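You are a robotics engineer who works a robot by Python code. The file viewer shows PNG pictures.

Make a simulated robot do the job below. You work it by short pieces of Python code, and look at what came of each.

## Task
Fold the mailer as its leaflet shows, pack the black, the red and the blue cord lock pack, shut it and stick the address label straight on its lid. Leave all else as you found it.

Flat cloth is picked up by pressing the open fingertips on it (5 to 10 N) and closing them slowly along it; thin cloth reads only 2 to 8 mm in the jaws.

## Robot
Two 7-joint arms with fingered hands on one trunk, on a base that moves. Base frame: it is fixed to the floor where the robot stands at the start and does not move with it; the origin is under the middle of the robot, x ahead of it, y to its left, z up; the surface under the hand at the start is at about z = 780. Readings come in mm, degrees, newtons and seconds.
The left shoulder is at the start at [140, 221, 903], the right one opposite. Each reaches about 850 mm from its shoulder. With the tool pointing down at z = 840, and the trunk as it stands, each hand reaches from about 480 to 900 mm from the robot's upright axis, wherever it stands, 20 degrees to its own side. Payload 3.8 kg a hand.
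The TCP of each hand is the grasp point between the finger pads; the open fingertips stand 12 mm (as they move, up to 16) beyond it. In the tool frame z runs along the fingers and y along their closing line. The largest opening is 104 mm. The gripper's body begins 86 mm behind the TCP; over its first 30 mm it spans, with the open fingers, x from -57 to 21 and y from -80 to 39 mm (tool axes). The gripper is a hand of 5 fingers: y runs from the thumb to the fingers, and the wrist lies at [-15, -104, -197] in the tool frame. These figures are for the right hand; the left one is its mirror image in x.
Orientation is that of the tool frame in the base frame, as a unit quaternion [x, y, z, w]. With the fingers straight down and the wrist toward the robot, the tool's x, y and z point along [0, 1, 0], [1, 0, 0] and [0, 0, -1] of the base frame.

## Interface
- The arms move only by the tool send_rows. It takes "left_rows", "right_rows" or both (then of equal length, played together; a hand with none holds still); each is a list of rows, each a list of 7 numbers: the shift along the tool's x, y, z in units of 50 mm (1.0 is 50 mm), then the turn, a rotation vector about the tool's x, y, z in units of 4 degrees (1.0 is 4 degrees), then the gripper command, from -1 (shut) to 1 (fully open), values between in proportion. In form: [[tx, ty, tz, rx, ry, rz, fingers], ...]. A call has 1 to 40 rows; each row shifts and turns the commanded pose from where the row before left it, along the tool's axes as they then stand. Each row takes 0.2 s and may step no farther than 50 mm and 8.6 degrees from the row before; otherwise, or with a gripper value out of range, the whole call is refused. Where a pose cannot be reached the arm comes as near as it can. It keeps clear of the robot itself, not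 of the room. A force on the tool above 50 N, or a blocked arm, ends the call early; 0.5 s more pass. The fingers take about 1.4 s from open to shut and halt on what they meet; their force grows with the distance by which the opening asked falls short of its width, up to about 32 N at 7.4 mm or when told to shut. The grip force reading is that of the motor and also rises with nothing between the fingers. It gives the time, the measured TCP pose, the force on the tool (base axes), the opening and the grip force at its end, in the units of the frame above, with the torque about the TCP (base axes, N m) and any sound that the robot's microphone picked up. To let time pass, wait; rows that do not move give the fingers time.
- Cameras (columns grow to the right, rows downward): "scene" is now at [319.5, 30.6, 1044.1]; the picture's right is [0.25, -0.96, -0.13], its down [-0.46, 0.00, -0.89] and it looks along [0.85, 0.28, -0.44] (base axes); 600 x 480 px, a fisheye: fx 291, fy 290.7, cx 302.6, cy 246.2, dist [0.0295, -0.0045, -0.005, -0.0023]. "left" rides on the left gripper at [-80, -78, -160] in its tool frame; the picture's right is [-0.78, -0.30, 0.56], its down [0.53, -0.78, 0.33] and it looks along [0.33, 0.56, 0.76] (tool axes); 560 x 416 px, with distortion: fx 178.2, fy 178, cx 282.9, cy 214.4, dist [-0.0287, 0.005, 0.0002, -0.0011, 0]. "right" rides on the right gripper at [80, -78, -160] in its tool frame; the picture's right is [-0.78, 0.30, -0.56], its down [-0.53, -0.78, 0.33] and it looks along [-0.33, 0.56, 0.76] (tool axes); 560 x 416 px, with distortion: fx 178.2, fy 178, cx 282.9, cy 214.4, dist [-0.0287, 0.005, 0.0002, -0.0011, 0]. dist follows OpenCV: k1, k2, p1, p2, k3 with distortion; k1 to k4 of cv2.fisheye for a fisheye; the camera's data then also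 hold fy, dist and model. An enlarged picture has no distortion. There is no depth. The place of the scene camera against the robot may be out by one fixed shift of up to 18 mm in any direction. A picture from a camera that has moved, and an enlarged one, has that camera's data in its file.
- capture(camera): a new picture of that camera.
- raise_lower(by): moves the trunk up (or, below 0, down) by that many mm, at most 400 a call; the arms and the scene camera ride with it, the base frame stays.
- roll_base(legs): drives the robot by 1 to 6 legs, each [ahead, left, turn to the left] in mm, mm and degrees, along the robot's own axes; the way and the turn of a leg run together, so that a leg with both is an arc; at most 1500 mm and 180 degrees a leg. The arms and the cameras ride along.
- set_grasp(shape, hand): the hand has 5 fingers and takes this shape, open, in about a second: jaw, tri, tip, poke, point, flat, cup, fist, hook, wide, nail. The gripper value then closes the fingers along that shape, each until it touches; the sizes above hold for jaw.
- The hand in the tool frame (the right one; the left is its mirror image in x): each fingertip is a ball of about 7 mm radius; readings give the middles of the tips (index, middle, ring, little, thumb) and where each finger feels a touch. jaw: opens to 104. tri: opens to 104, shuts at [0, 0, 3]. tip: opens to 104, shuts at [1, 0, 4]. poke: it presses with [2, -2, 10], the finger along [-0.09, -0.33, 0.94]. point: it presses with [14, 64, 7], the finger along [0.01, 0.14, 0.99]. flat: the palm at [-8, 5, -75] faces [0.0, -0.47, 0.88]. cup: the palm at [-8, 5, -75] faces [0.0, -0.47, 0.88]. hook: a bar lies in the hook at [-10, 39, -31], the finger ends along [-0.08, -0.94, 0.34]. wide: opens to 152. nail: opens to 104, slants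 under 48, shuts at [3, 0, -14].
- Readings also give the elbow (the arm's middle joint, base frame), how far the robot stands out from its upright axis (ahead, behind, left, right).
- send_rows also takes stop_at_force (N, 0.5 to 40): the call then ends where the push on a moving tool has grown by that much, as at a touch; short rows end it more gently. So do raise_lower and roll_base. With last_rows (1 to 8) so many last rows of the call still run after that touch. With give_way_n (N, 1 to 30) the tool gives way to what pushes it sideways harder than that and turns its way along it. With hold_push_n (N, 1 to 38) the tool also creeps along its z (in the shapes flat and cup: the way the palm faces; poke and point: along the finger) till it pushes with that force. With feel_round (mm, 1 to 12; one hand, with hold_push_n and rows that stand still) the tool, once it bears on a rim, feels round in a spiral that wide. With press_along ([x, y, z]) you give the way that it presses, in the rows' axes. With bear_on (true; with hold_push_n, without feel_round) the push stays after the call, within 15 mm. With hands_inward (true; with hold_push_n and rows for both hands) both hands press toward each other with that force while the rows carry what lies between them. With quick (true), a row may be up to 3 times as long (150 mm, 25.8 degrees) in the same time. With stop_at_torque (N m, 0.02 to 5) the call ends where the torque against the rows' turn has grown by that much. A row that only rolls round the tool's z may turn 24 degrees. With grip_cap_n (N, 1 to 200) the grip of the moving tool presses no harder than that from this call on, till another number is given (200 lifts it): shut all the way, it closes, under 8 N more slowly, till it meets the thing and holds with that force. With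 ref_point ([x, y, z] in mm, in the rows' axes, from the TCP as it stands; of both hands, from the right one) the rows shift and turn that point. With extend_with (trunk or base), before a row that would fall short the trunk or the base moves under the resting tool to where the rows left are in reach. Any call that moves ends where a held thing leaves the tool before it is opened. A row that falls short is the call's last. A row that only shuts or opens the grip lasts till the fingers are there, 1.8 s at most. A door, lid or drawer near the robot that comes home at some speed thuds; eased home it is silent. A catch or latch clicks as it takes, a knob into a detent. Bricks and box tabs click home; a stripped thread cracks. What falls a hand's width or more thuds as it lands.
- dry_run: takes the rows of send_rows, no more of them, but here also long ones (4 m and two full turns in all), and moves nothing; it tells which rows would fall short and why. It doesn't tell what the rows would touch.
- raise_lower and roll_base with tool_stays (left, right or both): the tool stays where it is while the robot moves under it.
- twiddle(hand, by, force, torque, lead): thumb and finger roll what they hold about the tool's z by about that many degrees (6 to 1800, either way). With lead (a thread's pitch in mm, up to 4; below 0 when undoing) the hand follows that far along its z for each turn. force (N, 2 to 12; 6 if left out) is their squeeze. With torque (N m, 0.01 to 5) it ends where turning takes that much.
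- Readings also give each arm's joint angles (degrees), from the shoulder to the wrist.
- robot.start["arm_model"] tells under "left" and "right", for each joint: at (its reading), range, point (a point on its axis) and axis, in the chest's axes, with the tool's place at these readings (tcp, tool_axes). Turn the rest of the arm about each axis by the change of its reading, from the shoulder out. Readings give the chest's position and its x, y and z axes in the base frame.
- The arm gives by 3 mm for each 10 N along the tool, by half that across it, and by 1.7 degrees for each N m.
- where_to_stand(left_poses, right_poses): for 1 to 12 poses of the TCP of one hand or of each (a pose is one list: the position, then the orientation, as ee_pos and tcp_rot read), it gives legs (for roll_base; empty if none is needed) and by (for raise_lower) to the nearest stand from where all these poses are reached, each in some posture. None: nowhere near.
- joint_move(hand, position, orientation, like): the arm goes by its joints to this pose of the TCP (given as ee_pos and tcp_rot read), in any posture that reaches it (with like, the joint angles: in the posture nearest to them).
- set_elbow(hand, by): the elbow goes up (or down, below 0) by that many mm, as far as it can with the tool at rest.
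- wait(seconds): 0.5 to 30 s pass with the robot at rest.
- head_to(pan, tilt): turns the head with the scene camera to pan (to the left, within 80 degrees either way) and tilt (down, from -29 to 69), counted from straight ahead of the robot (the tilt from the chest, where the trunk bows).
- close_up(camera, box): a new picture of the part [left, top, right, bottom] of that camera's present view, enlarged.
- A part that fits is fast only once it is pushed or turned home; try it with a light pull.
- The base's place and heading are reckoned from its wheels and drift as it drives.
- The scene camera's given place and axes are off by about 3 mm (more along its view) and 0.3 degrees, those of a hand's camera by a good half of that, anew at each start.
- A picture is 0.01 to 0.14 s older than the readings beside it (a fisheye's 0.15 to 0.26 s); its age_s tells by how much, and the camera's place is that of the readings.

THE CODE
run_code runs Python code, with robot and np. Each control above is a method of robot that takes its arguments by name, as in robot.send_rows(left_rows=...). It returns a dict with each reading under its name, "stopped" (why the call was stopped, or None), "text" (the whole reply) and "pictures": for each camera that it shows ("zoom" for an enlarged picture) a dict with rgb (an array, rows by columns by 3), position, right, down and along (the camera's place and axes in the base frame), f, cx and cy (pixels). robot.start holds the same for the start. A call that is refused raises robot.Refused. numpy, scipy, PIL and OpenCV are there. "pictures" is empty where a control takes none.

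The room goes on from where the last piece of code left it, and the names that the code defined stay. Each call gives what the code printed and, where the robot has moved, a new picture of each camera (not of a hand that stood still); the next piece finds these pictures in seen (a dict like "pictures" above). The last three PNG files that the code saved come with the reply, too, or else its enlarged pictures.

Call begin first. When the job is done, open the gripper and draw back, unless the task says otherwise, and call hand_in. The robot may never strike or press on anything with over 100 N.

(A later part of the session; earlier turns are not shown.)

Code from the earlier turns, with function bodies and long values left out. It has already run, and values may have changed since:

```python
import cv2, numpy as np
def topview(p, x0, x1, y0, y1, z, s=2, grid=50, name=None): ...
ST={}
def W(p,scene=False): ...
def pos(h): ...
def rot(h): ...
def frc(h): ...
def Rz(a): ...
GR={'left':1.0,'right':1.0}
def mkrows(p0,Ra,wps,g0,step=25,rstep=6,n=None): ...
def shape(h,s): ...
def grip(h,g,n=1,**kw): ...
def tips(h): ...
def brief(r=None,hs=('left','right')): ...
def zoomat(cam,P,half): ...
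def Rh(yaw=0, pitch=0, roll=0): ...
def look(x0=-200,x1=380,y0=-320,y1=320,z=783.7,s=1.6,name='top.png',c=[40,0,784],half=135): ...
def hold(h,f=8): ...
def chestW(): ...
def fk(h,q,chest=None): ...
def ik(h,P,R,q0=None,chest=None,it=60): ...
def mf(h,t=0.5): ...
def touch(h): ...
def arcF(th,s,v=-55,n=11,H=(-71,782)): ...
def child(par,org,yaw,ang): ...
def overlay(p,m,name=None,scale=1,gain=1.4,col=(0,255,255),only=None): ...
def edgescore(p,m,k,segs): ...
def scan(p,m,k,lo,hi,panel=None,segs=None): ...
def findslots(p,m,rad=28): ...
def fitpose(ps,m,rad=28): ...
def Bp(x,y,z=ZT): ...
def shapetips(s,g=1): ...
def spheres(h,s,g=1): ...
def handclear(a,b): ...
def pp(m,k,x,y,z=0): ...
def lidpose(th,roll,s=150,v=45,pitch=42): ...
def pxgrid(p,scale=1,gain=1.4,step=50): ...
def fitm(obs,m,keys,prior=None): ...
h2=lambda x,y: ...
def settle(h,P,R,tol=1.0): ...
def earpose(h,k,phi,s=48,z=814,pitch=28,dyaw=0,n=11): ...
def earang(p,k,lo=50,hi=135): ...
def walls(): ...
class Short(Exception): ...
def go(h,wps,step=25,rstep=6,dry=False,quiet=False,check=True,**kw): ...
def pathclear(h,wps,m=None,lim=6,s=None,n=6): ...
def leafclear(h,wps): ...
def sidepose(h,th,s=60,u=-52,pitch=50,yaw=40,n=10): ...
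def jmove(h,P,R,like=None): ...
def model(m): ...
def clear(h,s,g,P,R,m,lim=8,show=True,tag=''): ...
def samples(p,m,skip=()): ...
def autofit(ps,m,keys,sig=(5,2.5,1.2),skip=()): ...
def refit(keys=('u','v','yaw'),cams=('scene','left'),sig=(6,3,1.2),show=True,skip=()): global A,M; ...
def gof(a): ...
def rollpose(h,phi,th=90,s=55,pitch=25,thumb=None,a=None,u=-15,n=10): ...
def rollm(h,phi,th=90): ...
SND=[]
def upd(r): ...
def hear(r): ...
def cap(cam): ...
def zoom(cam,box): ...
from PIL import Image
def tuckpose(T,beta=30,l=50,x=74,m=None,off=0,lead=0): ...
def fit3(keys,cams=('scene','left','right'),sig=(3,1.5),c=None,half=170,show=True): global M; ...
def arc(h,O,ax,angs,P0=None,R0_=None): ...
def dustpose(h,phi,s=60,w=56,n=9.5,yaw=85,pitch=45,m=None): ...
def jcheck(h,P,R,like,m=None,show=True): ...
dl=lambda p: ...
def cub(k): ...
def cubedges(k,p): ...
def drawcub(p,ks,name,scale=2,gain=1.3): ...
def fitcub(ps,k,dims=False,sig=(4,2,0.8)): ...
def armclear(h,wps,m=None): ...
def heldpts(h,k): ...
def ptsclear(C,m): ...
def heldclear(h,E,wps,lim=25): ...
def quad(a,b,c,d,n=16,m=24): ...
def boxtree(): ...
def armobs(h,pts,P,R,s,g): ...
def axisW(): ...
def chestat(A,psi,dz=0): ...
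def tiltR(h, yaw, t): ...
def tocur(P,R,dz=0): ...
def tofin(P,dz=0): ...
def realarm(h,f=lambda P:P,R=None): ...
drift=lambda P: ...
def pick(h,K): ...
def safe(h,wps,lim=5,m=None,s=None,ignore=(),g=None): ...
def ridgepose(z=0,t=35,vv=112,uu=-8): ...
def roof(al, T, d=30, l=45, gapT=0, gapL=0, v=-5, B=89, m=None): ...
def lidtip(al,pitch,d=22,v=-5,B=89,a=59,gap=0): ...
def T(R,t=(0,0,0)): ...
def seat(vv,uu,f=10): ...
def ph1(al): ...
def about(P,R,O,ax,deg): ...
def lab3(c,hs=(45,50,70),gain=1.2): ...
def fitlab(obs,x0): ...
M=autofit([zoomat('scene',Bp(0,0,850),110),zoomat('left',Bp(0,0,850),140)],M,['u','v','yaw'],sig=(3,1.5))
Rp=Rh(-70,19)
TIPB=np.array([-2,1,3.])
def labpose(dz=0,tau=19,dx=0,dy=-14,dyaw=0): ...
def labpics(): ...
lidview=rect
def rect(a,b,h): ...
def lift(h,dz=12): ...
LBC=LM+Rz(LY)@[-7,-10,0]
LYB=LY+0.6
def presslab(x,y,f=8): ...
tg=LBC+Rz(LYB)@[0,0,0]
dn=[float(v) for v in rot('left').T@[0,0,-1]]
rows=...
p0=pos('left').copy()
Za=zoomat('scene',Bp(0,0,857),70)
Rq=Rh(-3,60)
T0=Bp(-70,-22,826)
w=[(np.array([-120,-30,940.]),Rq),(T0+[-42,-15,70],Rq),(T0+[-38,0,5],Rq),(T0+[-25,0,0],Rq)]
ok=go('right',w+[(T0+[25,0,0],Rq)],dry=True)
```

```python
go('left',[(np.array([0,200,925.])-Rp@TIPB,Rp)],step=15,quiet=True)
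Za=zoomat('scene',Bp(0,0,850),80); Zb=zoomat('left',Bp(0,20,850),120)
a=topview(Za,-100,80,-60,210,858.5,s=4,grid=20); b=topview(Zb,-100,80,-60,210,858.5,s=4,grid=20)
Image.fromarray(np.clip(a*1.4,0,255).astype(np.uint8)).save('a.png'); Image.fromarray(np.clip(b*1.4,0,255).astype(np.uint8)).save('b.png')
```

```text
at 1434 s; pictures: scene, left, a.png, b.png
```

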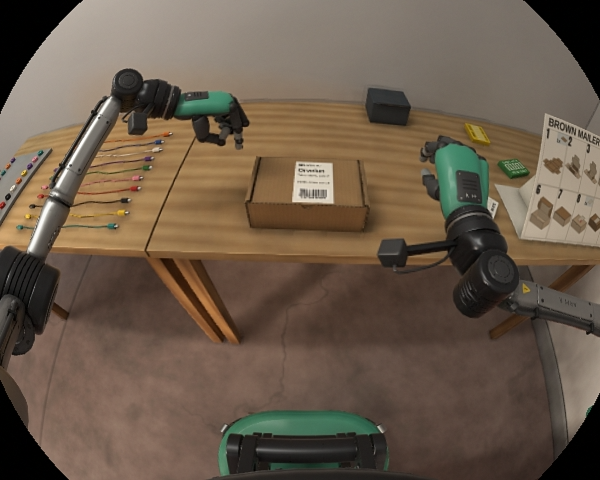

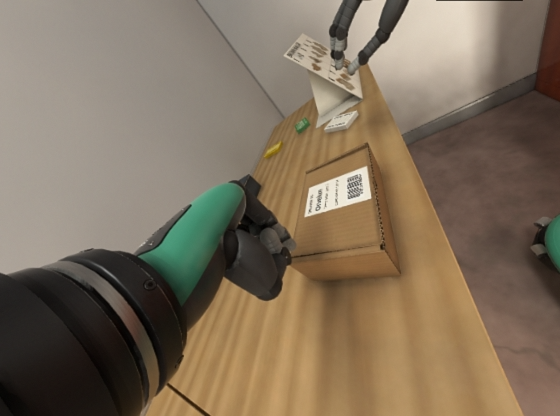

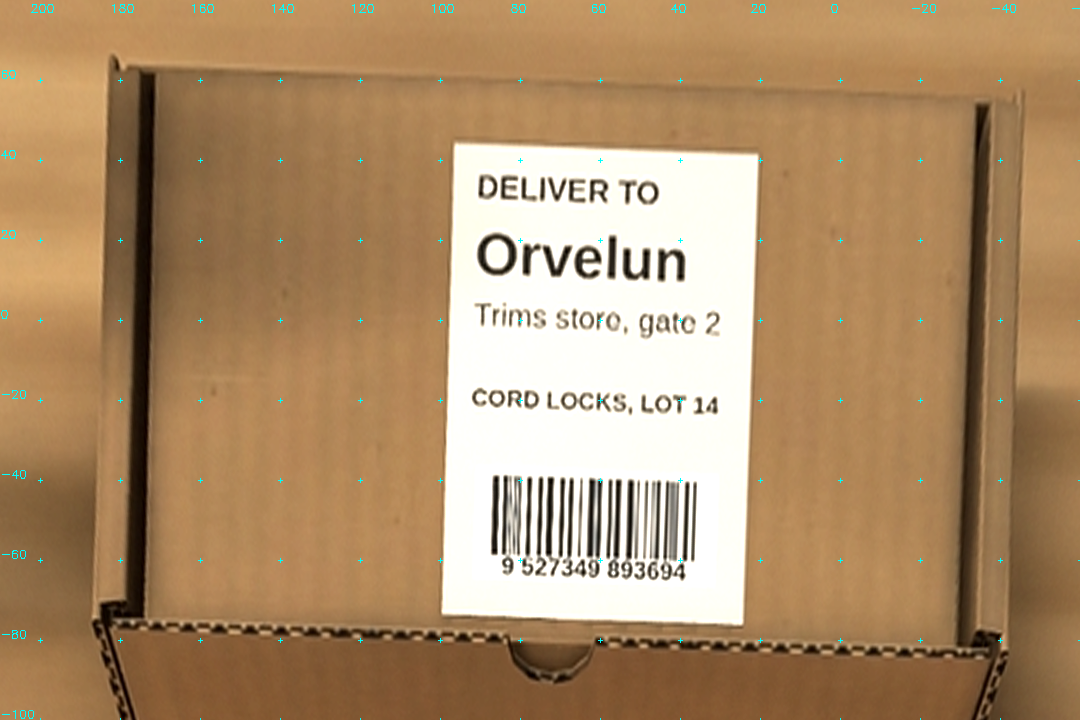

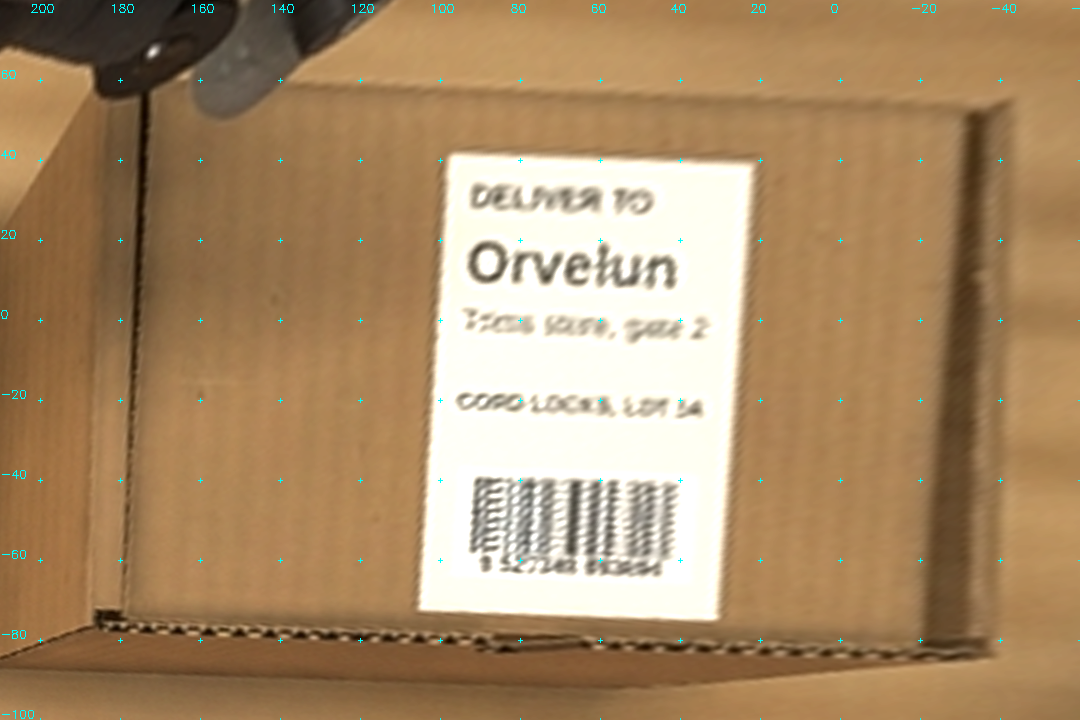

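```python
def pressat(h,u,v,R,f=10,n=10):
    go(h,[(np.array([u,v,876.])-R@TIPB,R)],step=10,quiet=True)
    tp=np.mean([tips(h)[0] for _ in range(1)],0)
    for i in range(2):
        t=[]
        for k in range(2): upd(robot.wait(seconds=0.5)); t.append(tips(h)[0])
        d=np.r_[np.array([u,v])-np.mean(t,0)[:2],0]
        if abs(d[1])<1.2: break
        go(h,[(pos(h)+d,None)],step=2,quiet=True)
    n0=len(SND)
    upd(robot.send_rows(**{h+'_rows':mkrows(pos(h),rot(h),[(pos(h)+[0,0,-15],None)],GR[h],1.5)[0]},stop_at_force=2))
    print('first touch',touch(h)[0],tips(h)[0])
    r=upd(robot.send_rows(**{h+'_rows':[[0,0,0,0,0,0,float(GR[h])]]*n},hold_push_n=f,press_along=[float(x) for x in rot(h).T@[0,0,-1]]))
    print('F',frc(h),'touch',touch(h)[0],tips(h)[0],'sounds',SND[n0:])
    lift(h,15)
pressat('left',-8,181,Rp)
```

```text
first touch [-6.7, 178.3, 859.4] [ -6.09 179.09 865.43]
F [ 0.79 -2.05  8.7 ] touch [-6.2, 179.5, 858.6] [ -6.91 180.62 863.04] sounds []
at 1445 s; pictures: scene, left
```

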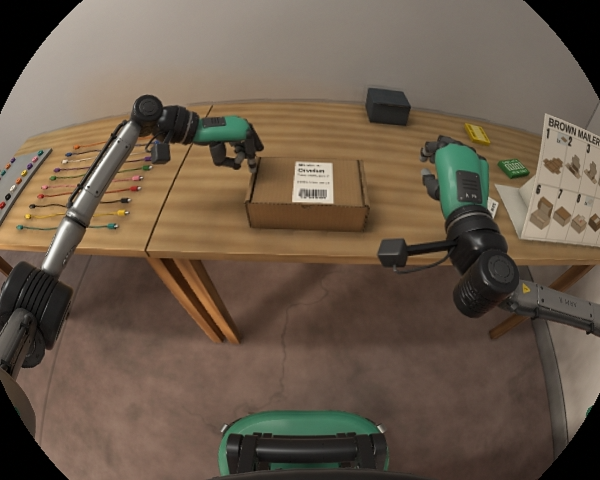

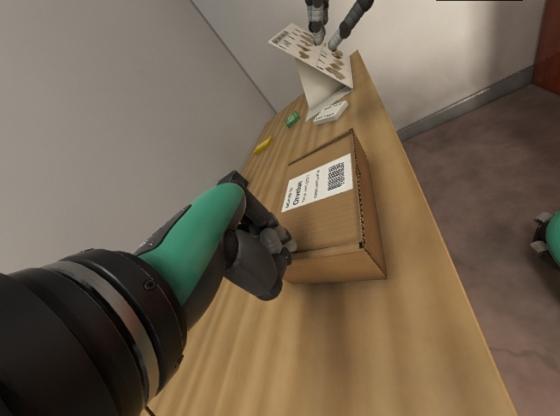

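```python
go('right',[(np.array([-70,-190,985.]),Rh(-4,55))],step=15,quiet=True)
w=[(np.array([-8,181,910.])-Rp@TIPB,Rp),(np.array([-12,-39.5,905.])-Rp@TIPB,Rp)]
pathclear('left',w,lim=15)
if go('left',w+[(np.array([-12,-39.5,862.])-Rp@TIPB,Rp)],dry=True):
    go('left',w,step=15,quiet=True); realarm('left')
    pressat('left',-12,-39.5,Rp)
    go('left',[(pos('left')+[0,0,35],None),(np.array([-10,260,965.]),None)],step=20,quiet=True)
```

```text
clear left {} hands (132, 'idxP', 'idxT')
every row is in reach
   [-13. -37. 908.] elbow [-310.  317.  981.] {'leaf': 384, 'box': 42, 'disp': 336, 'wall': 428, 'z': 136} [66.2, 9.0, -47.7, 71.3, 73.1, -58.1, -32.6]
first touch [-9.7, -38.7, 858.8] [ -9.53 -38.94 864.17]
F [-0.44  0.25 11.  ] touch [-8.8, -41.3, 858.0] [-10.86 -40.54 862.59] sounds []
at 1463 s; pictures: scene, right, left
```

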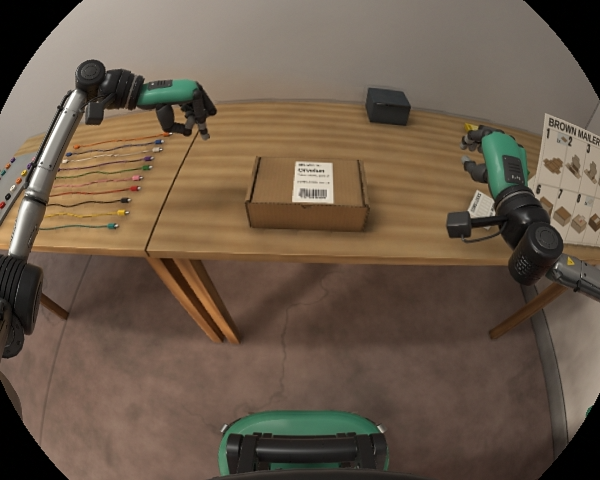

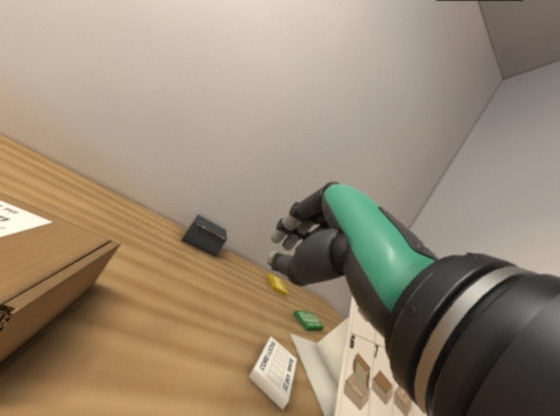

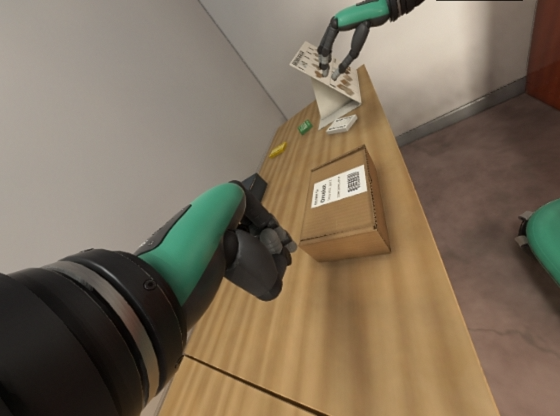

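```python
go('left',[(np.array([-60,300,1010.]),None)],step=20,quiet=True)
shape('left','jaw'); grip('left',1,1,grip_cap_n=200); grip('right',1,2)
go('right',[(np.array([-70,-200,1010.]),None)],step=20,quiet=True)
realarm('left'); realarm('right'); print(ST['stands out'])
r=upd(robot.wait(seconds=30)); brief(r)
Za=zoomat('scene',Bp(0,0,840),80); Image.fromarray(np.clip(cv2.resize(Za['rgb'],None,fx=2,fy=2,interpolation=cv2.INTER_CUBIC)*1.3,0,255).astype(np.uint8)).save('a.png')
s0=W(robot.start['pictures']['scene'],True); s1=cap('scene')
a=topview(s0,-160,480,-950,1000,785,s=0.62,grid=100); b=topview(s1,-160,480,-950,1000,785,s=0.62,grid=100)
Image.fromarray(np.vstack([a,b])).save('b.png')
Zb=zoomat('right',Bp(0,0,840),110); Image.fromarray(np.clip(cv2.resize(Zb['rgb'],None,fx=2,fy=2,interpolation=cv2.INTER_CUBIC)*1.3,0,255).astype(np.uint8)).save('c.png')
```

```text
[ -62.  302. 1008.] elbow [-394.  502. 1011.] {'leaf': 689, 'box': 171, 'disp': 537, 'wall': 462, 'z': 166} [58.6, 48.0, -21.7, 86.9, 101.8, -83.5, -47.3]
   [ -71. -200. 1011.] elbow [-507. -441. 1097.] {'leaf': 224, 'box': 185, 'disp': 416, 'wall': 491, 'z': 218} [51.4, 85.3, -59.4, 137.7, -23.6, -58.3, 102.0]
[625.0, 382.0, 504.0, 578.0]
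left pos [ -62.13  302.13 1007.5 ] F [-0.16 -1.11  0.  ] w 103.4 gf 0.0 jaw
right pos [ -70.61 -199.86 1011.  ] F [0.32 0.32 0.6 ] w 98.3 gf 0.0 jaw
   left_mean force : [0.04, -0.03, -0.03]
   right_mean force : [-0.01, 0.01, -0.03]
at 1502 s; pictures: scene, right, left, a.png, b.png, c.png
```

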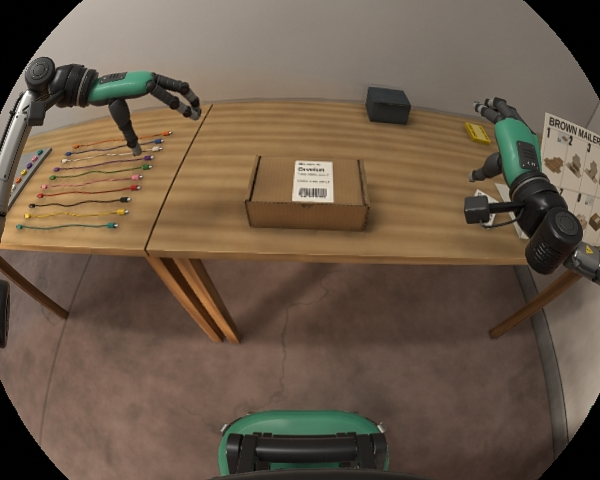

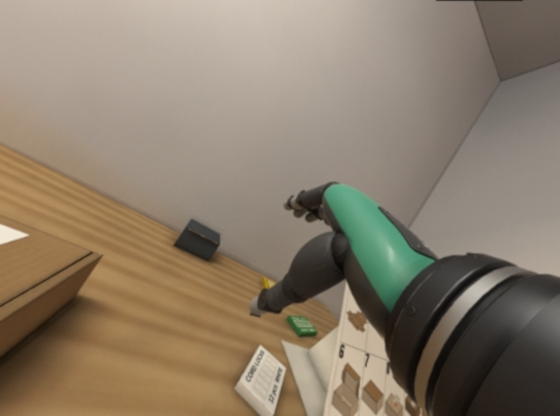

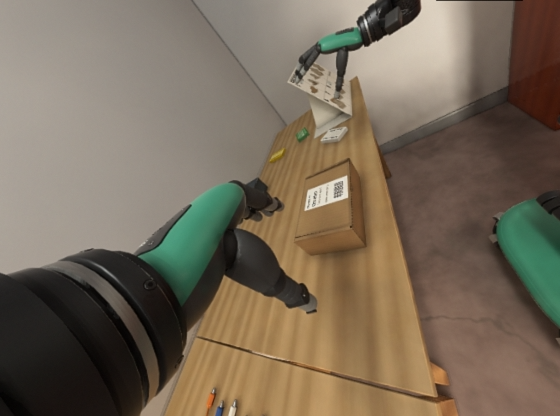

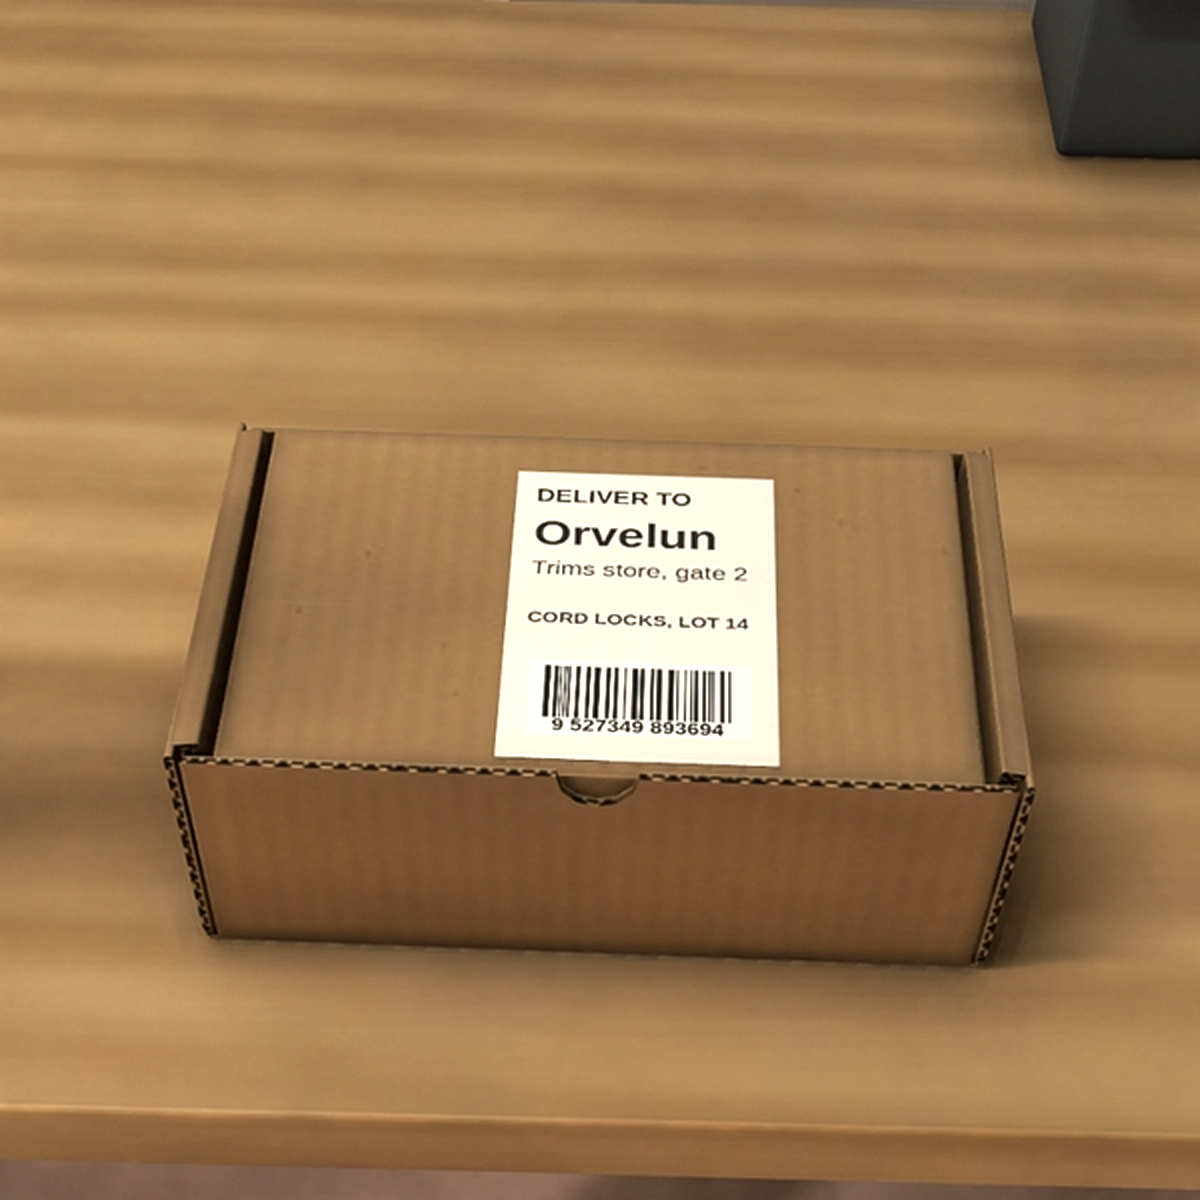

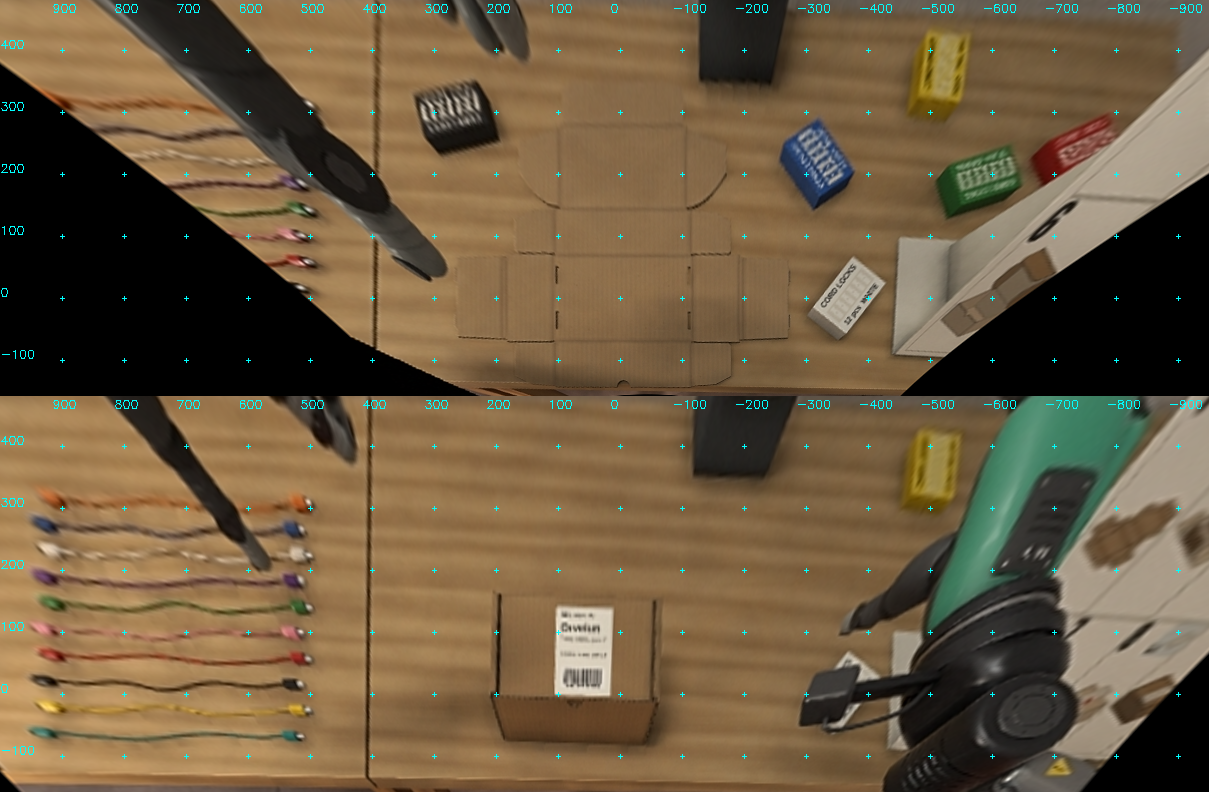

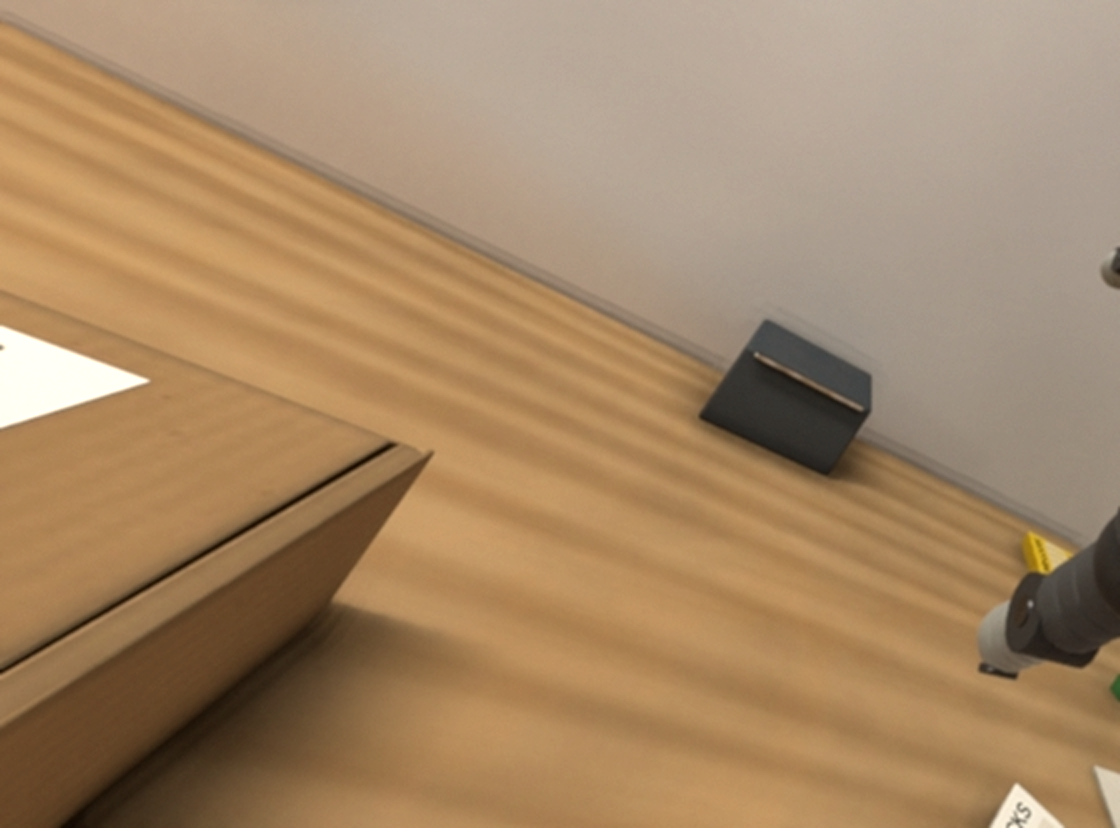

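```python
M.update(u=-9.5,v=71,yaw=-1.9); BT=boxtree()
grip('left',-0.85,2)
Rq=Rh(-85,50); T1=Bp(0,113.5,824)
w=[(T1+[-10,70,110],Rh(-78,35)),(T1+[0,50,40],Rq),(T1+[0,32,0],Rq)]
pathclear('left',w,lim=20); ok=go('left',w+[(T1+[0,-45,0],Rq)],dry=True)
if ok:
    go('left',w,step=12,rstep=3); o=realarm('left')
    if o['z']>15:
        r=go('left',[(T1+[0,-45,0],Rq)],step=3,stop_at_force=6); realarm('left')
    p=pos('left')
    go('left',[(p+[0,25,0],None),(p+[-10,50,70],None),(np.array([-60,300,1010.]),Rp)],step=15,rstep=3)
grip('left',1,2)
r=upd(robot.wait(seconds=10))
Za=zoomat('scene',np.array([0,10,840.]),85); Image.fromarray(np.clip(cv2.resize(Za['rgb'],None,fx=2,fy=2,interpolation=cv2.INTER_CUBIC)*1.3,0,255).astype(np.uint8)).save('a.png')
print(SND[-2:])
```

```text
clear left {'L': (14, 'idxT-', np.float64(3.0)), 'FL': (17, 'idxT-', np.float64(3.0)), 'BL': (18, 'midT-', np.float64(3.0))} hands (392, 'idxP', 'cam')
left hand would fall short: row 9, 11, 12, 13 (row 9: the arm is stretched; short by 12.0 mm and 0.0 degrees; another posture of the arm reaches the last pose; with extend_with the robot looks for a place from which the rows are in reach)
[(1099.8, 'heard: click, click'), (1101.6, 'heard: click, click')]
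at 1516 s; pictures: scene, a.png
```

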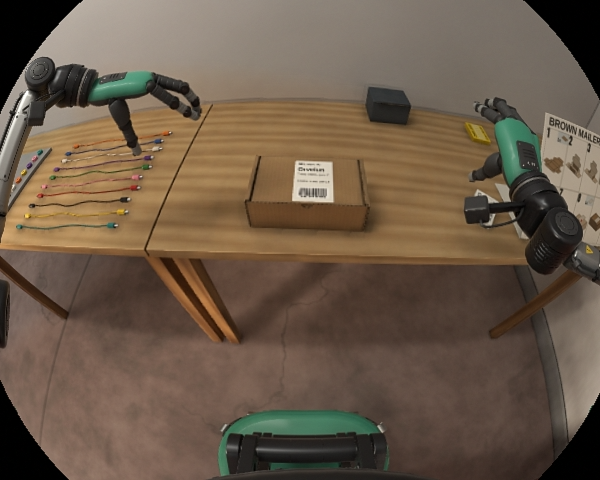

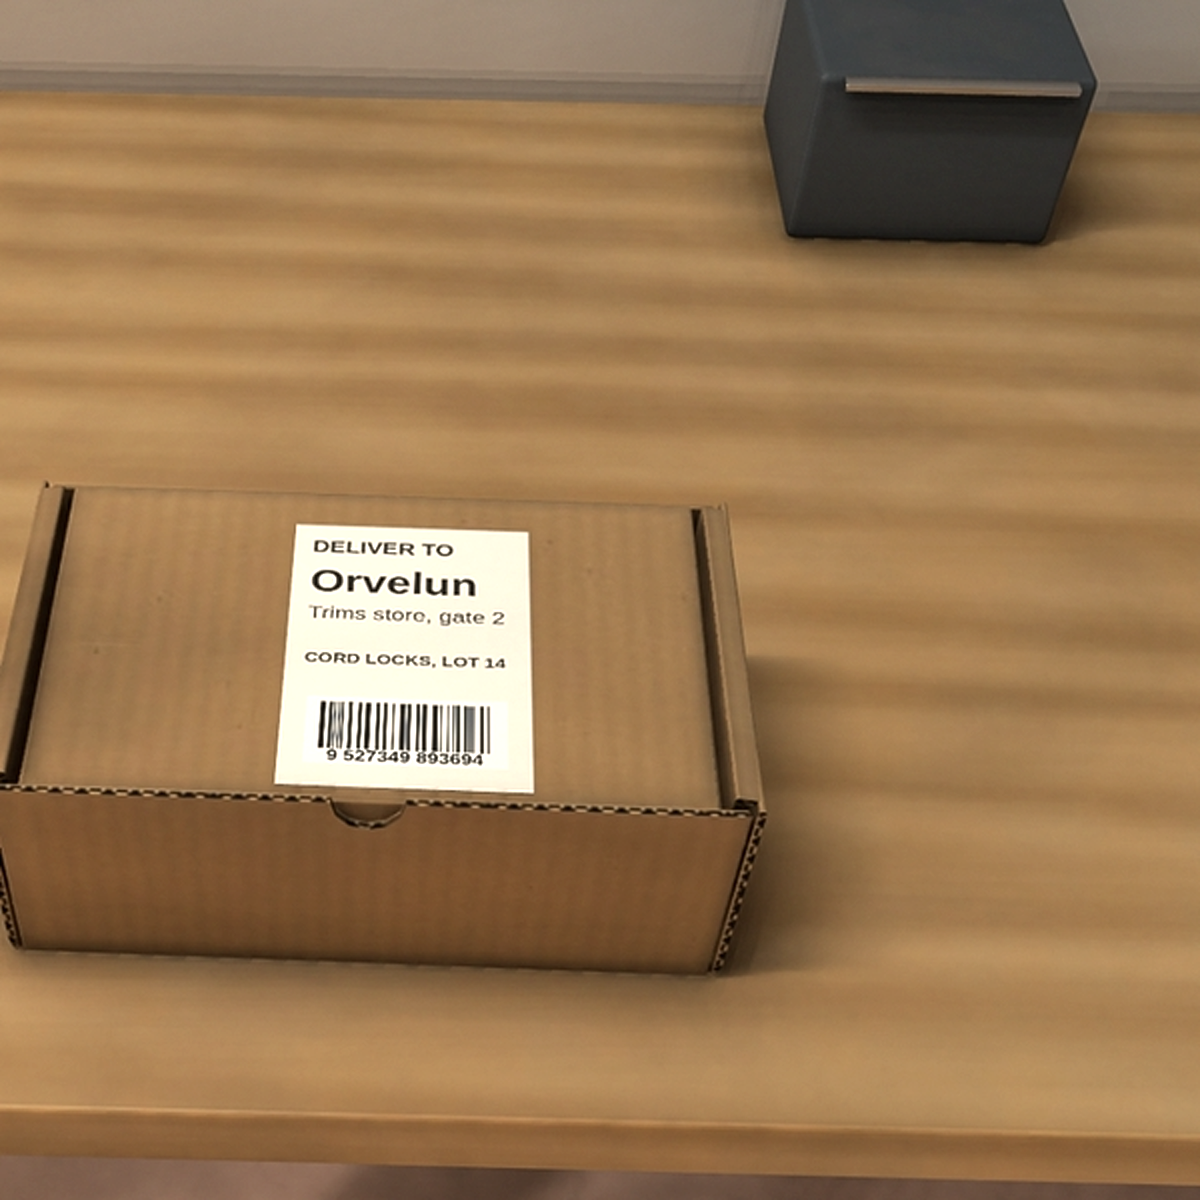

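```python
grip('left',-0.85,2)
Rq=Rh(-66,42); T1=Bp(-6,113.5,824)
w=[(T1+[-10,70,110],Rh(-68,32)),(T1+[0,50,40],Rq),(T1+[0,36,0],Rq)]
pathclear('left',w,lim=20); ok=go('left',w+[(T1+[0,-42,0],Rq)],dry=True)
if ok:
    go('left',w,step=12,rstep=3); o=realarm('left')
    if o['z']>15:
        r=go('left',[(T1+[0,-42,0],Rq)],step=3,stop_at_force=6); realarm('left')
    p=pos('left')
    go('left',[(p+[0,25,0],None),(p+[-10,50,70],None),(np.array([-60,300,1010.]),Rp)],step=15,rstep=3)
grip('left',1,2)
r=upd(robot.wait(seconds=15)); brief(r)
Za=zoomat('scene',np.array([0,10,840.]),85); Image.fromarray(np.clip(cv2.resize(Za['rgb'],None,fx=2,fy=2,interpolation=cv2.INTER_CUBIC)*1.3,0,255).astype(np.uint8)).save('a.png')
print(SND[-2:])
```

```text
clear left {'L': (16, 'idxT-', np.float64(3.0)), 'FL': (19, 'idxT-', np.float64(3.0))} hands (388, 'idxP', 'cam')
every row is in reach
left pos [-11.41 217.6  825.1 ] F [-0.09  0.03 -0.1 ] w 6.1 gf 0.1 jaw
   left joints allow a turn about the tool's z of : [100.0, -40.0]
   err [ 0.32 -3.03  1.1 ] 0.2 deg
   [-11. 218. 825.] elbow [-411.  417.  910.] {'leaf': 641, 'box': 20, 'disp': 466, 'wall': 429, 'z': 65} [38.8, 27.3, -16.4, 68.7, 107.8, -64.4, -81.4]
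left pos [ -9.22 144.68 823.8 ] F [-0.06  1.08 -0.2 ] w 6.8 gf 0.0 jaw
   left_touch : [[-11.2, 17.3, 5.8], None, None, None, None]
   left joints allow a turn about the tool's z of : [110.0, -30.0]
   err [ 2.51  2.04 -0.2 ] 0.2 deg
   [ -9. 145. 824.] elbow [-407.  393.  901.] {'leaf': 568, 'box': -3, 'disp': 415, 'wall': 427, 'z': 56} [38.8, 22.6, -21.8, 72.9, 103.0, -56.1, -76.8]
left pos [ -62.82  299.73 1009.8 ] F [ 0.06  0.82 -0.6 ] w 6.9 gf 0.1 jaw
   left joints allow a turn about the tool's z of : [120.0, -220.0]
   err [-2.82 -0.27 -0.2 ] 0.4 deg
left pos [ -62.66  299.57 1009.6 ] F [ 0.13  0.38 -0.1 ] w 101.8 gf 0.1 jaw
right pos [ -70.64 -199.95 1011.  ] F [-0.54 -0.03  0.  ] w 98.3 gf 0.1 jaw
   left_mean force : [0.01, 0.05, 0.08]
   right_mean force : [0.04, -0.06, -0.04]
[(1099.8, 'heard: click, click'), (1101.6, 'heard: click, click')]
at 1549 s; pictures: scene, a.png
```

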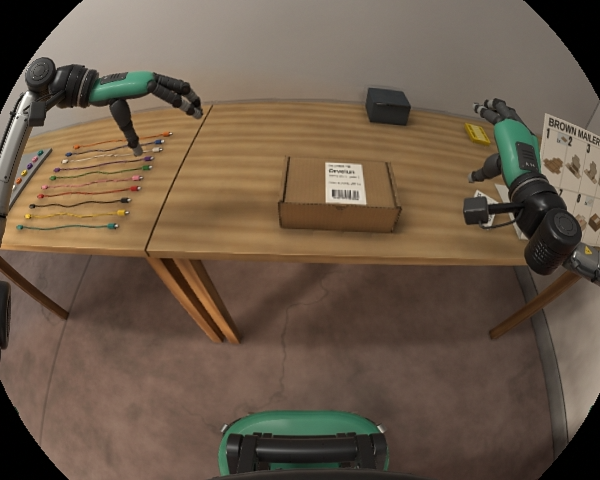

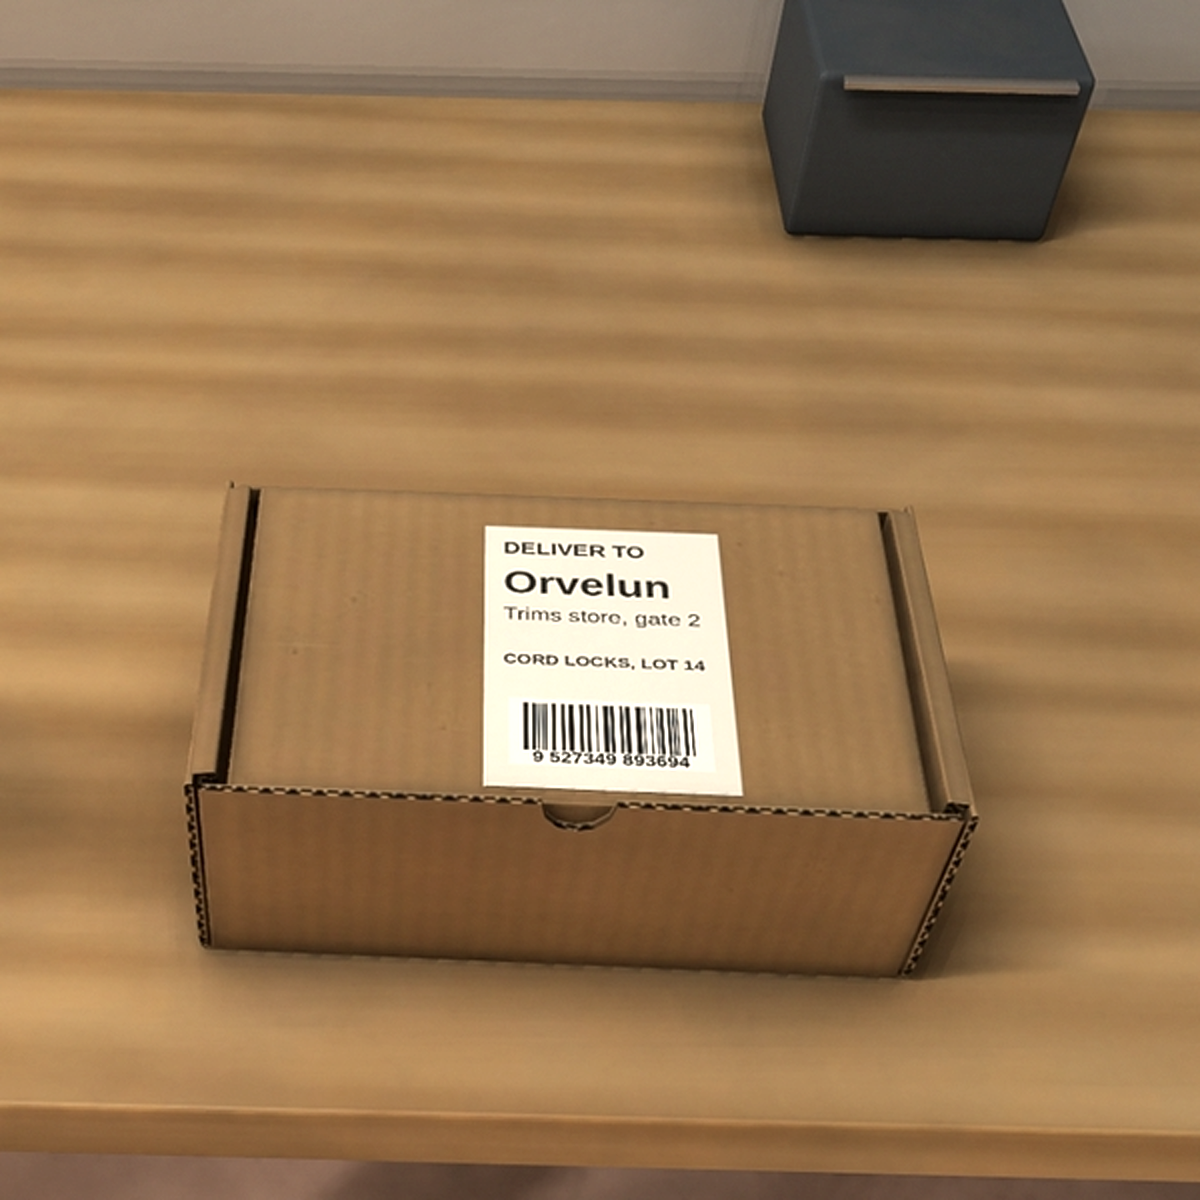

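Request:
hand_in()

```text
Handed in.
```

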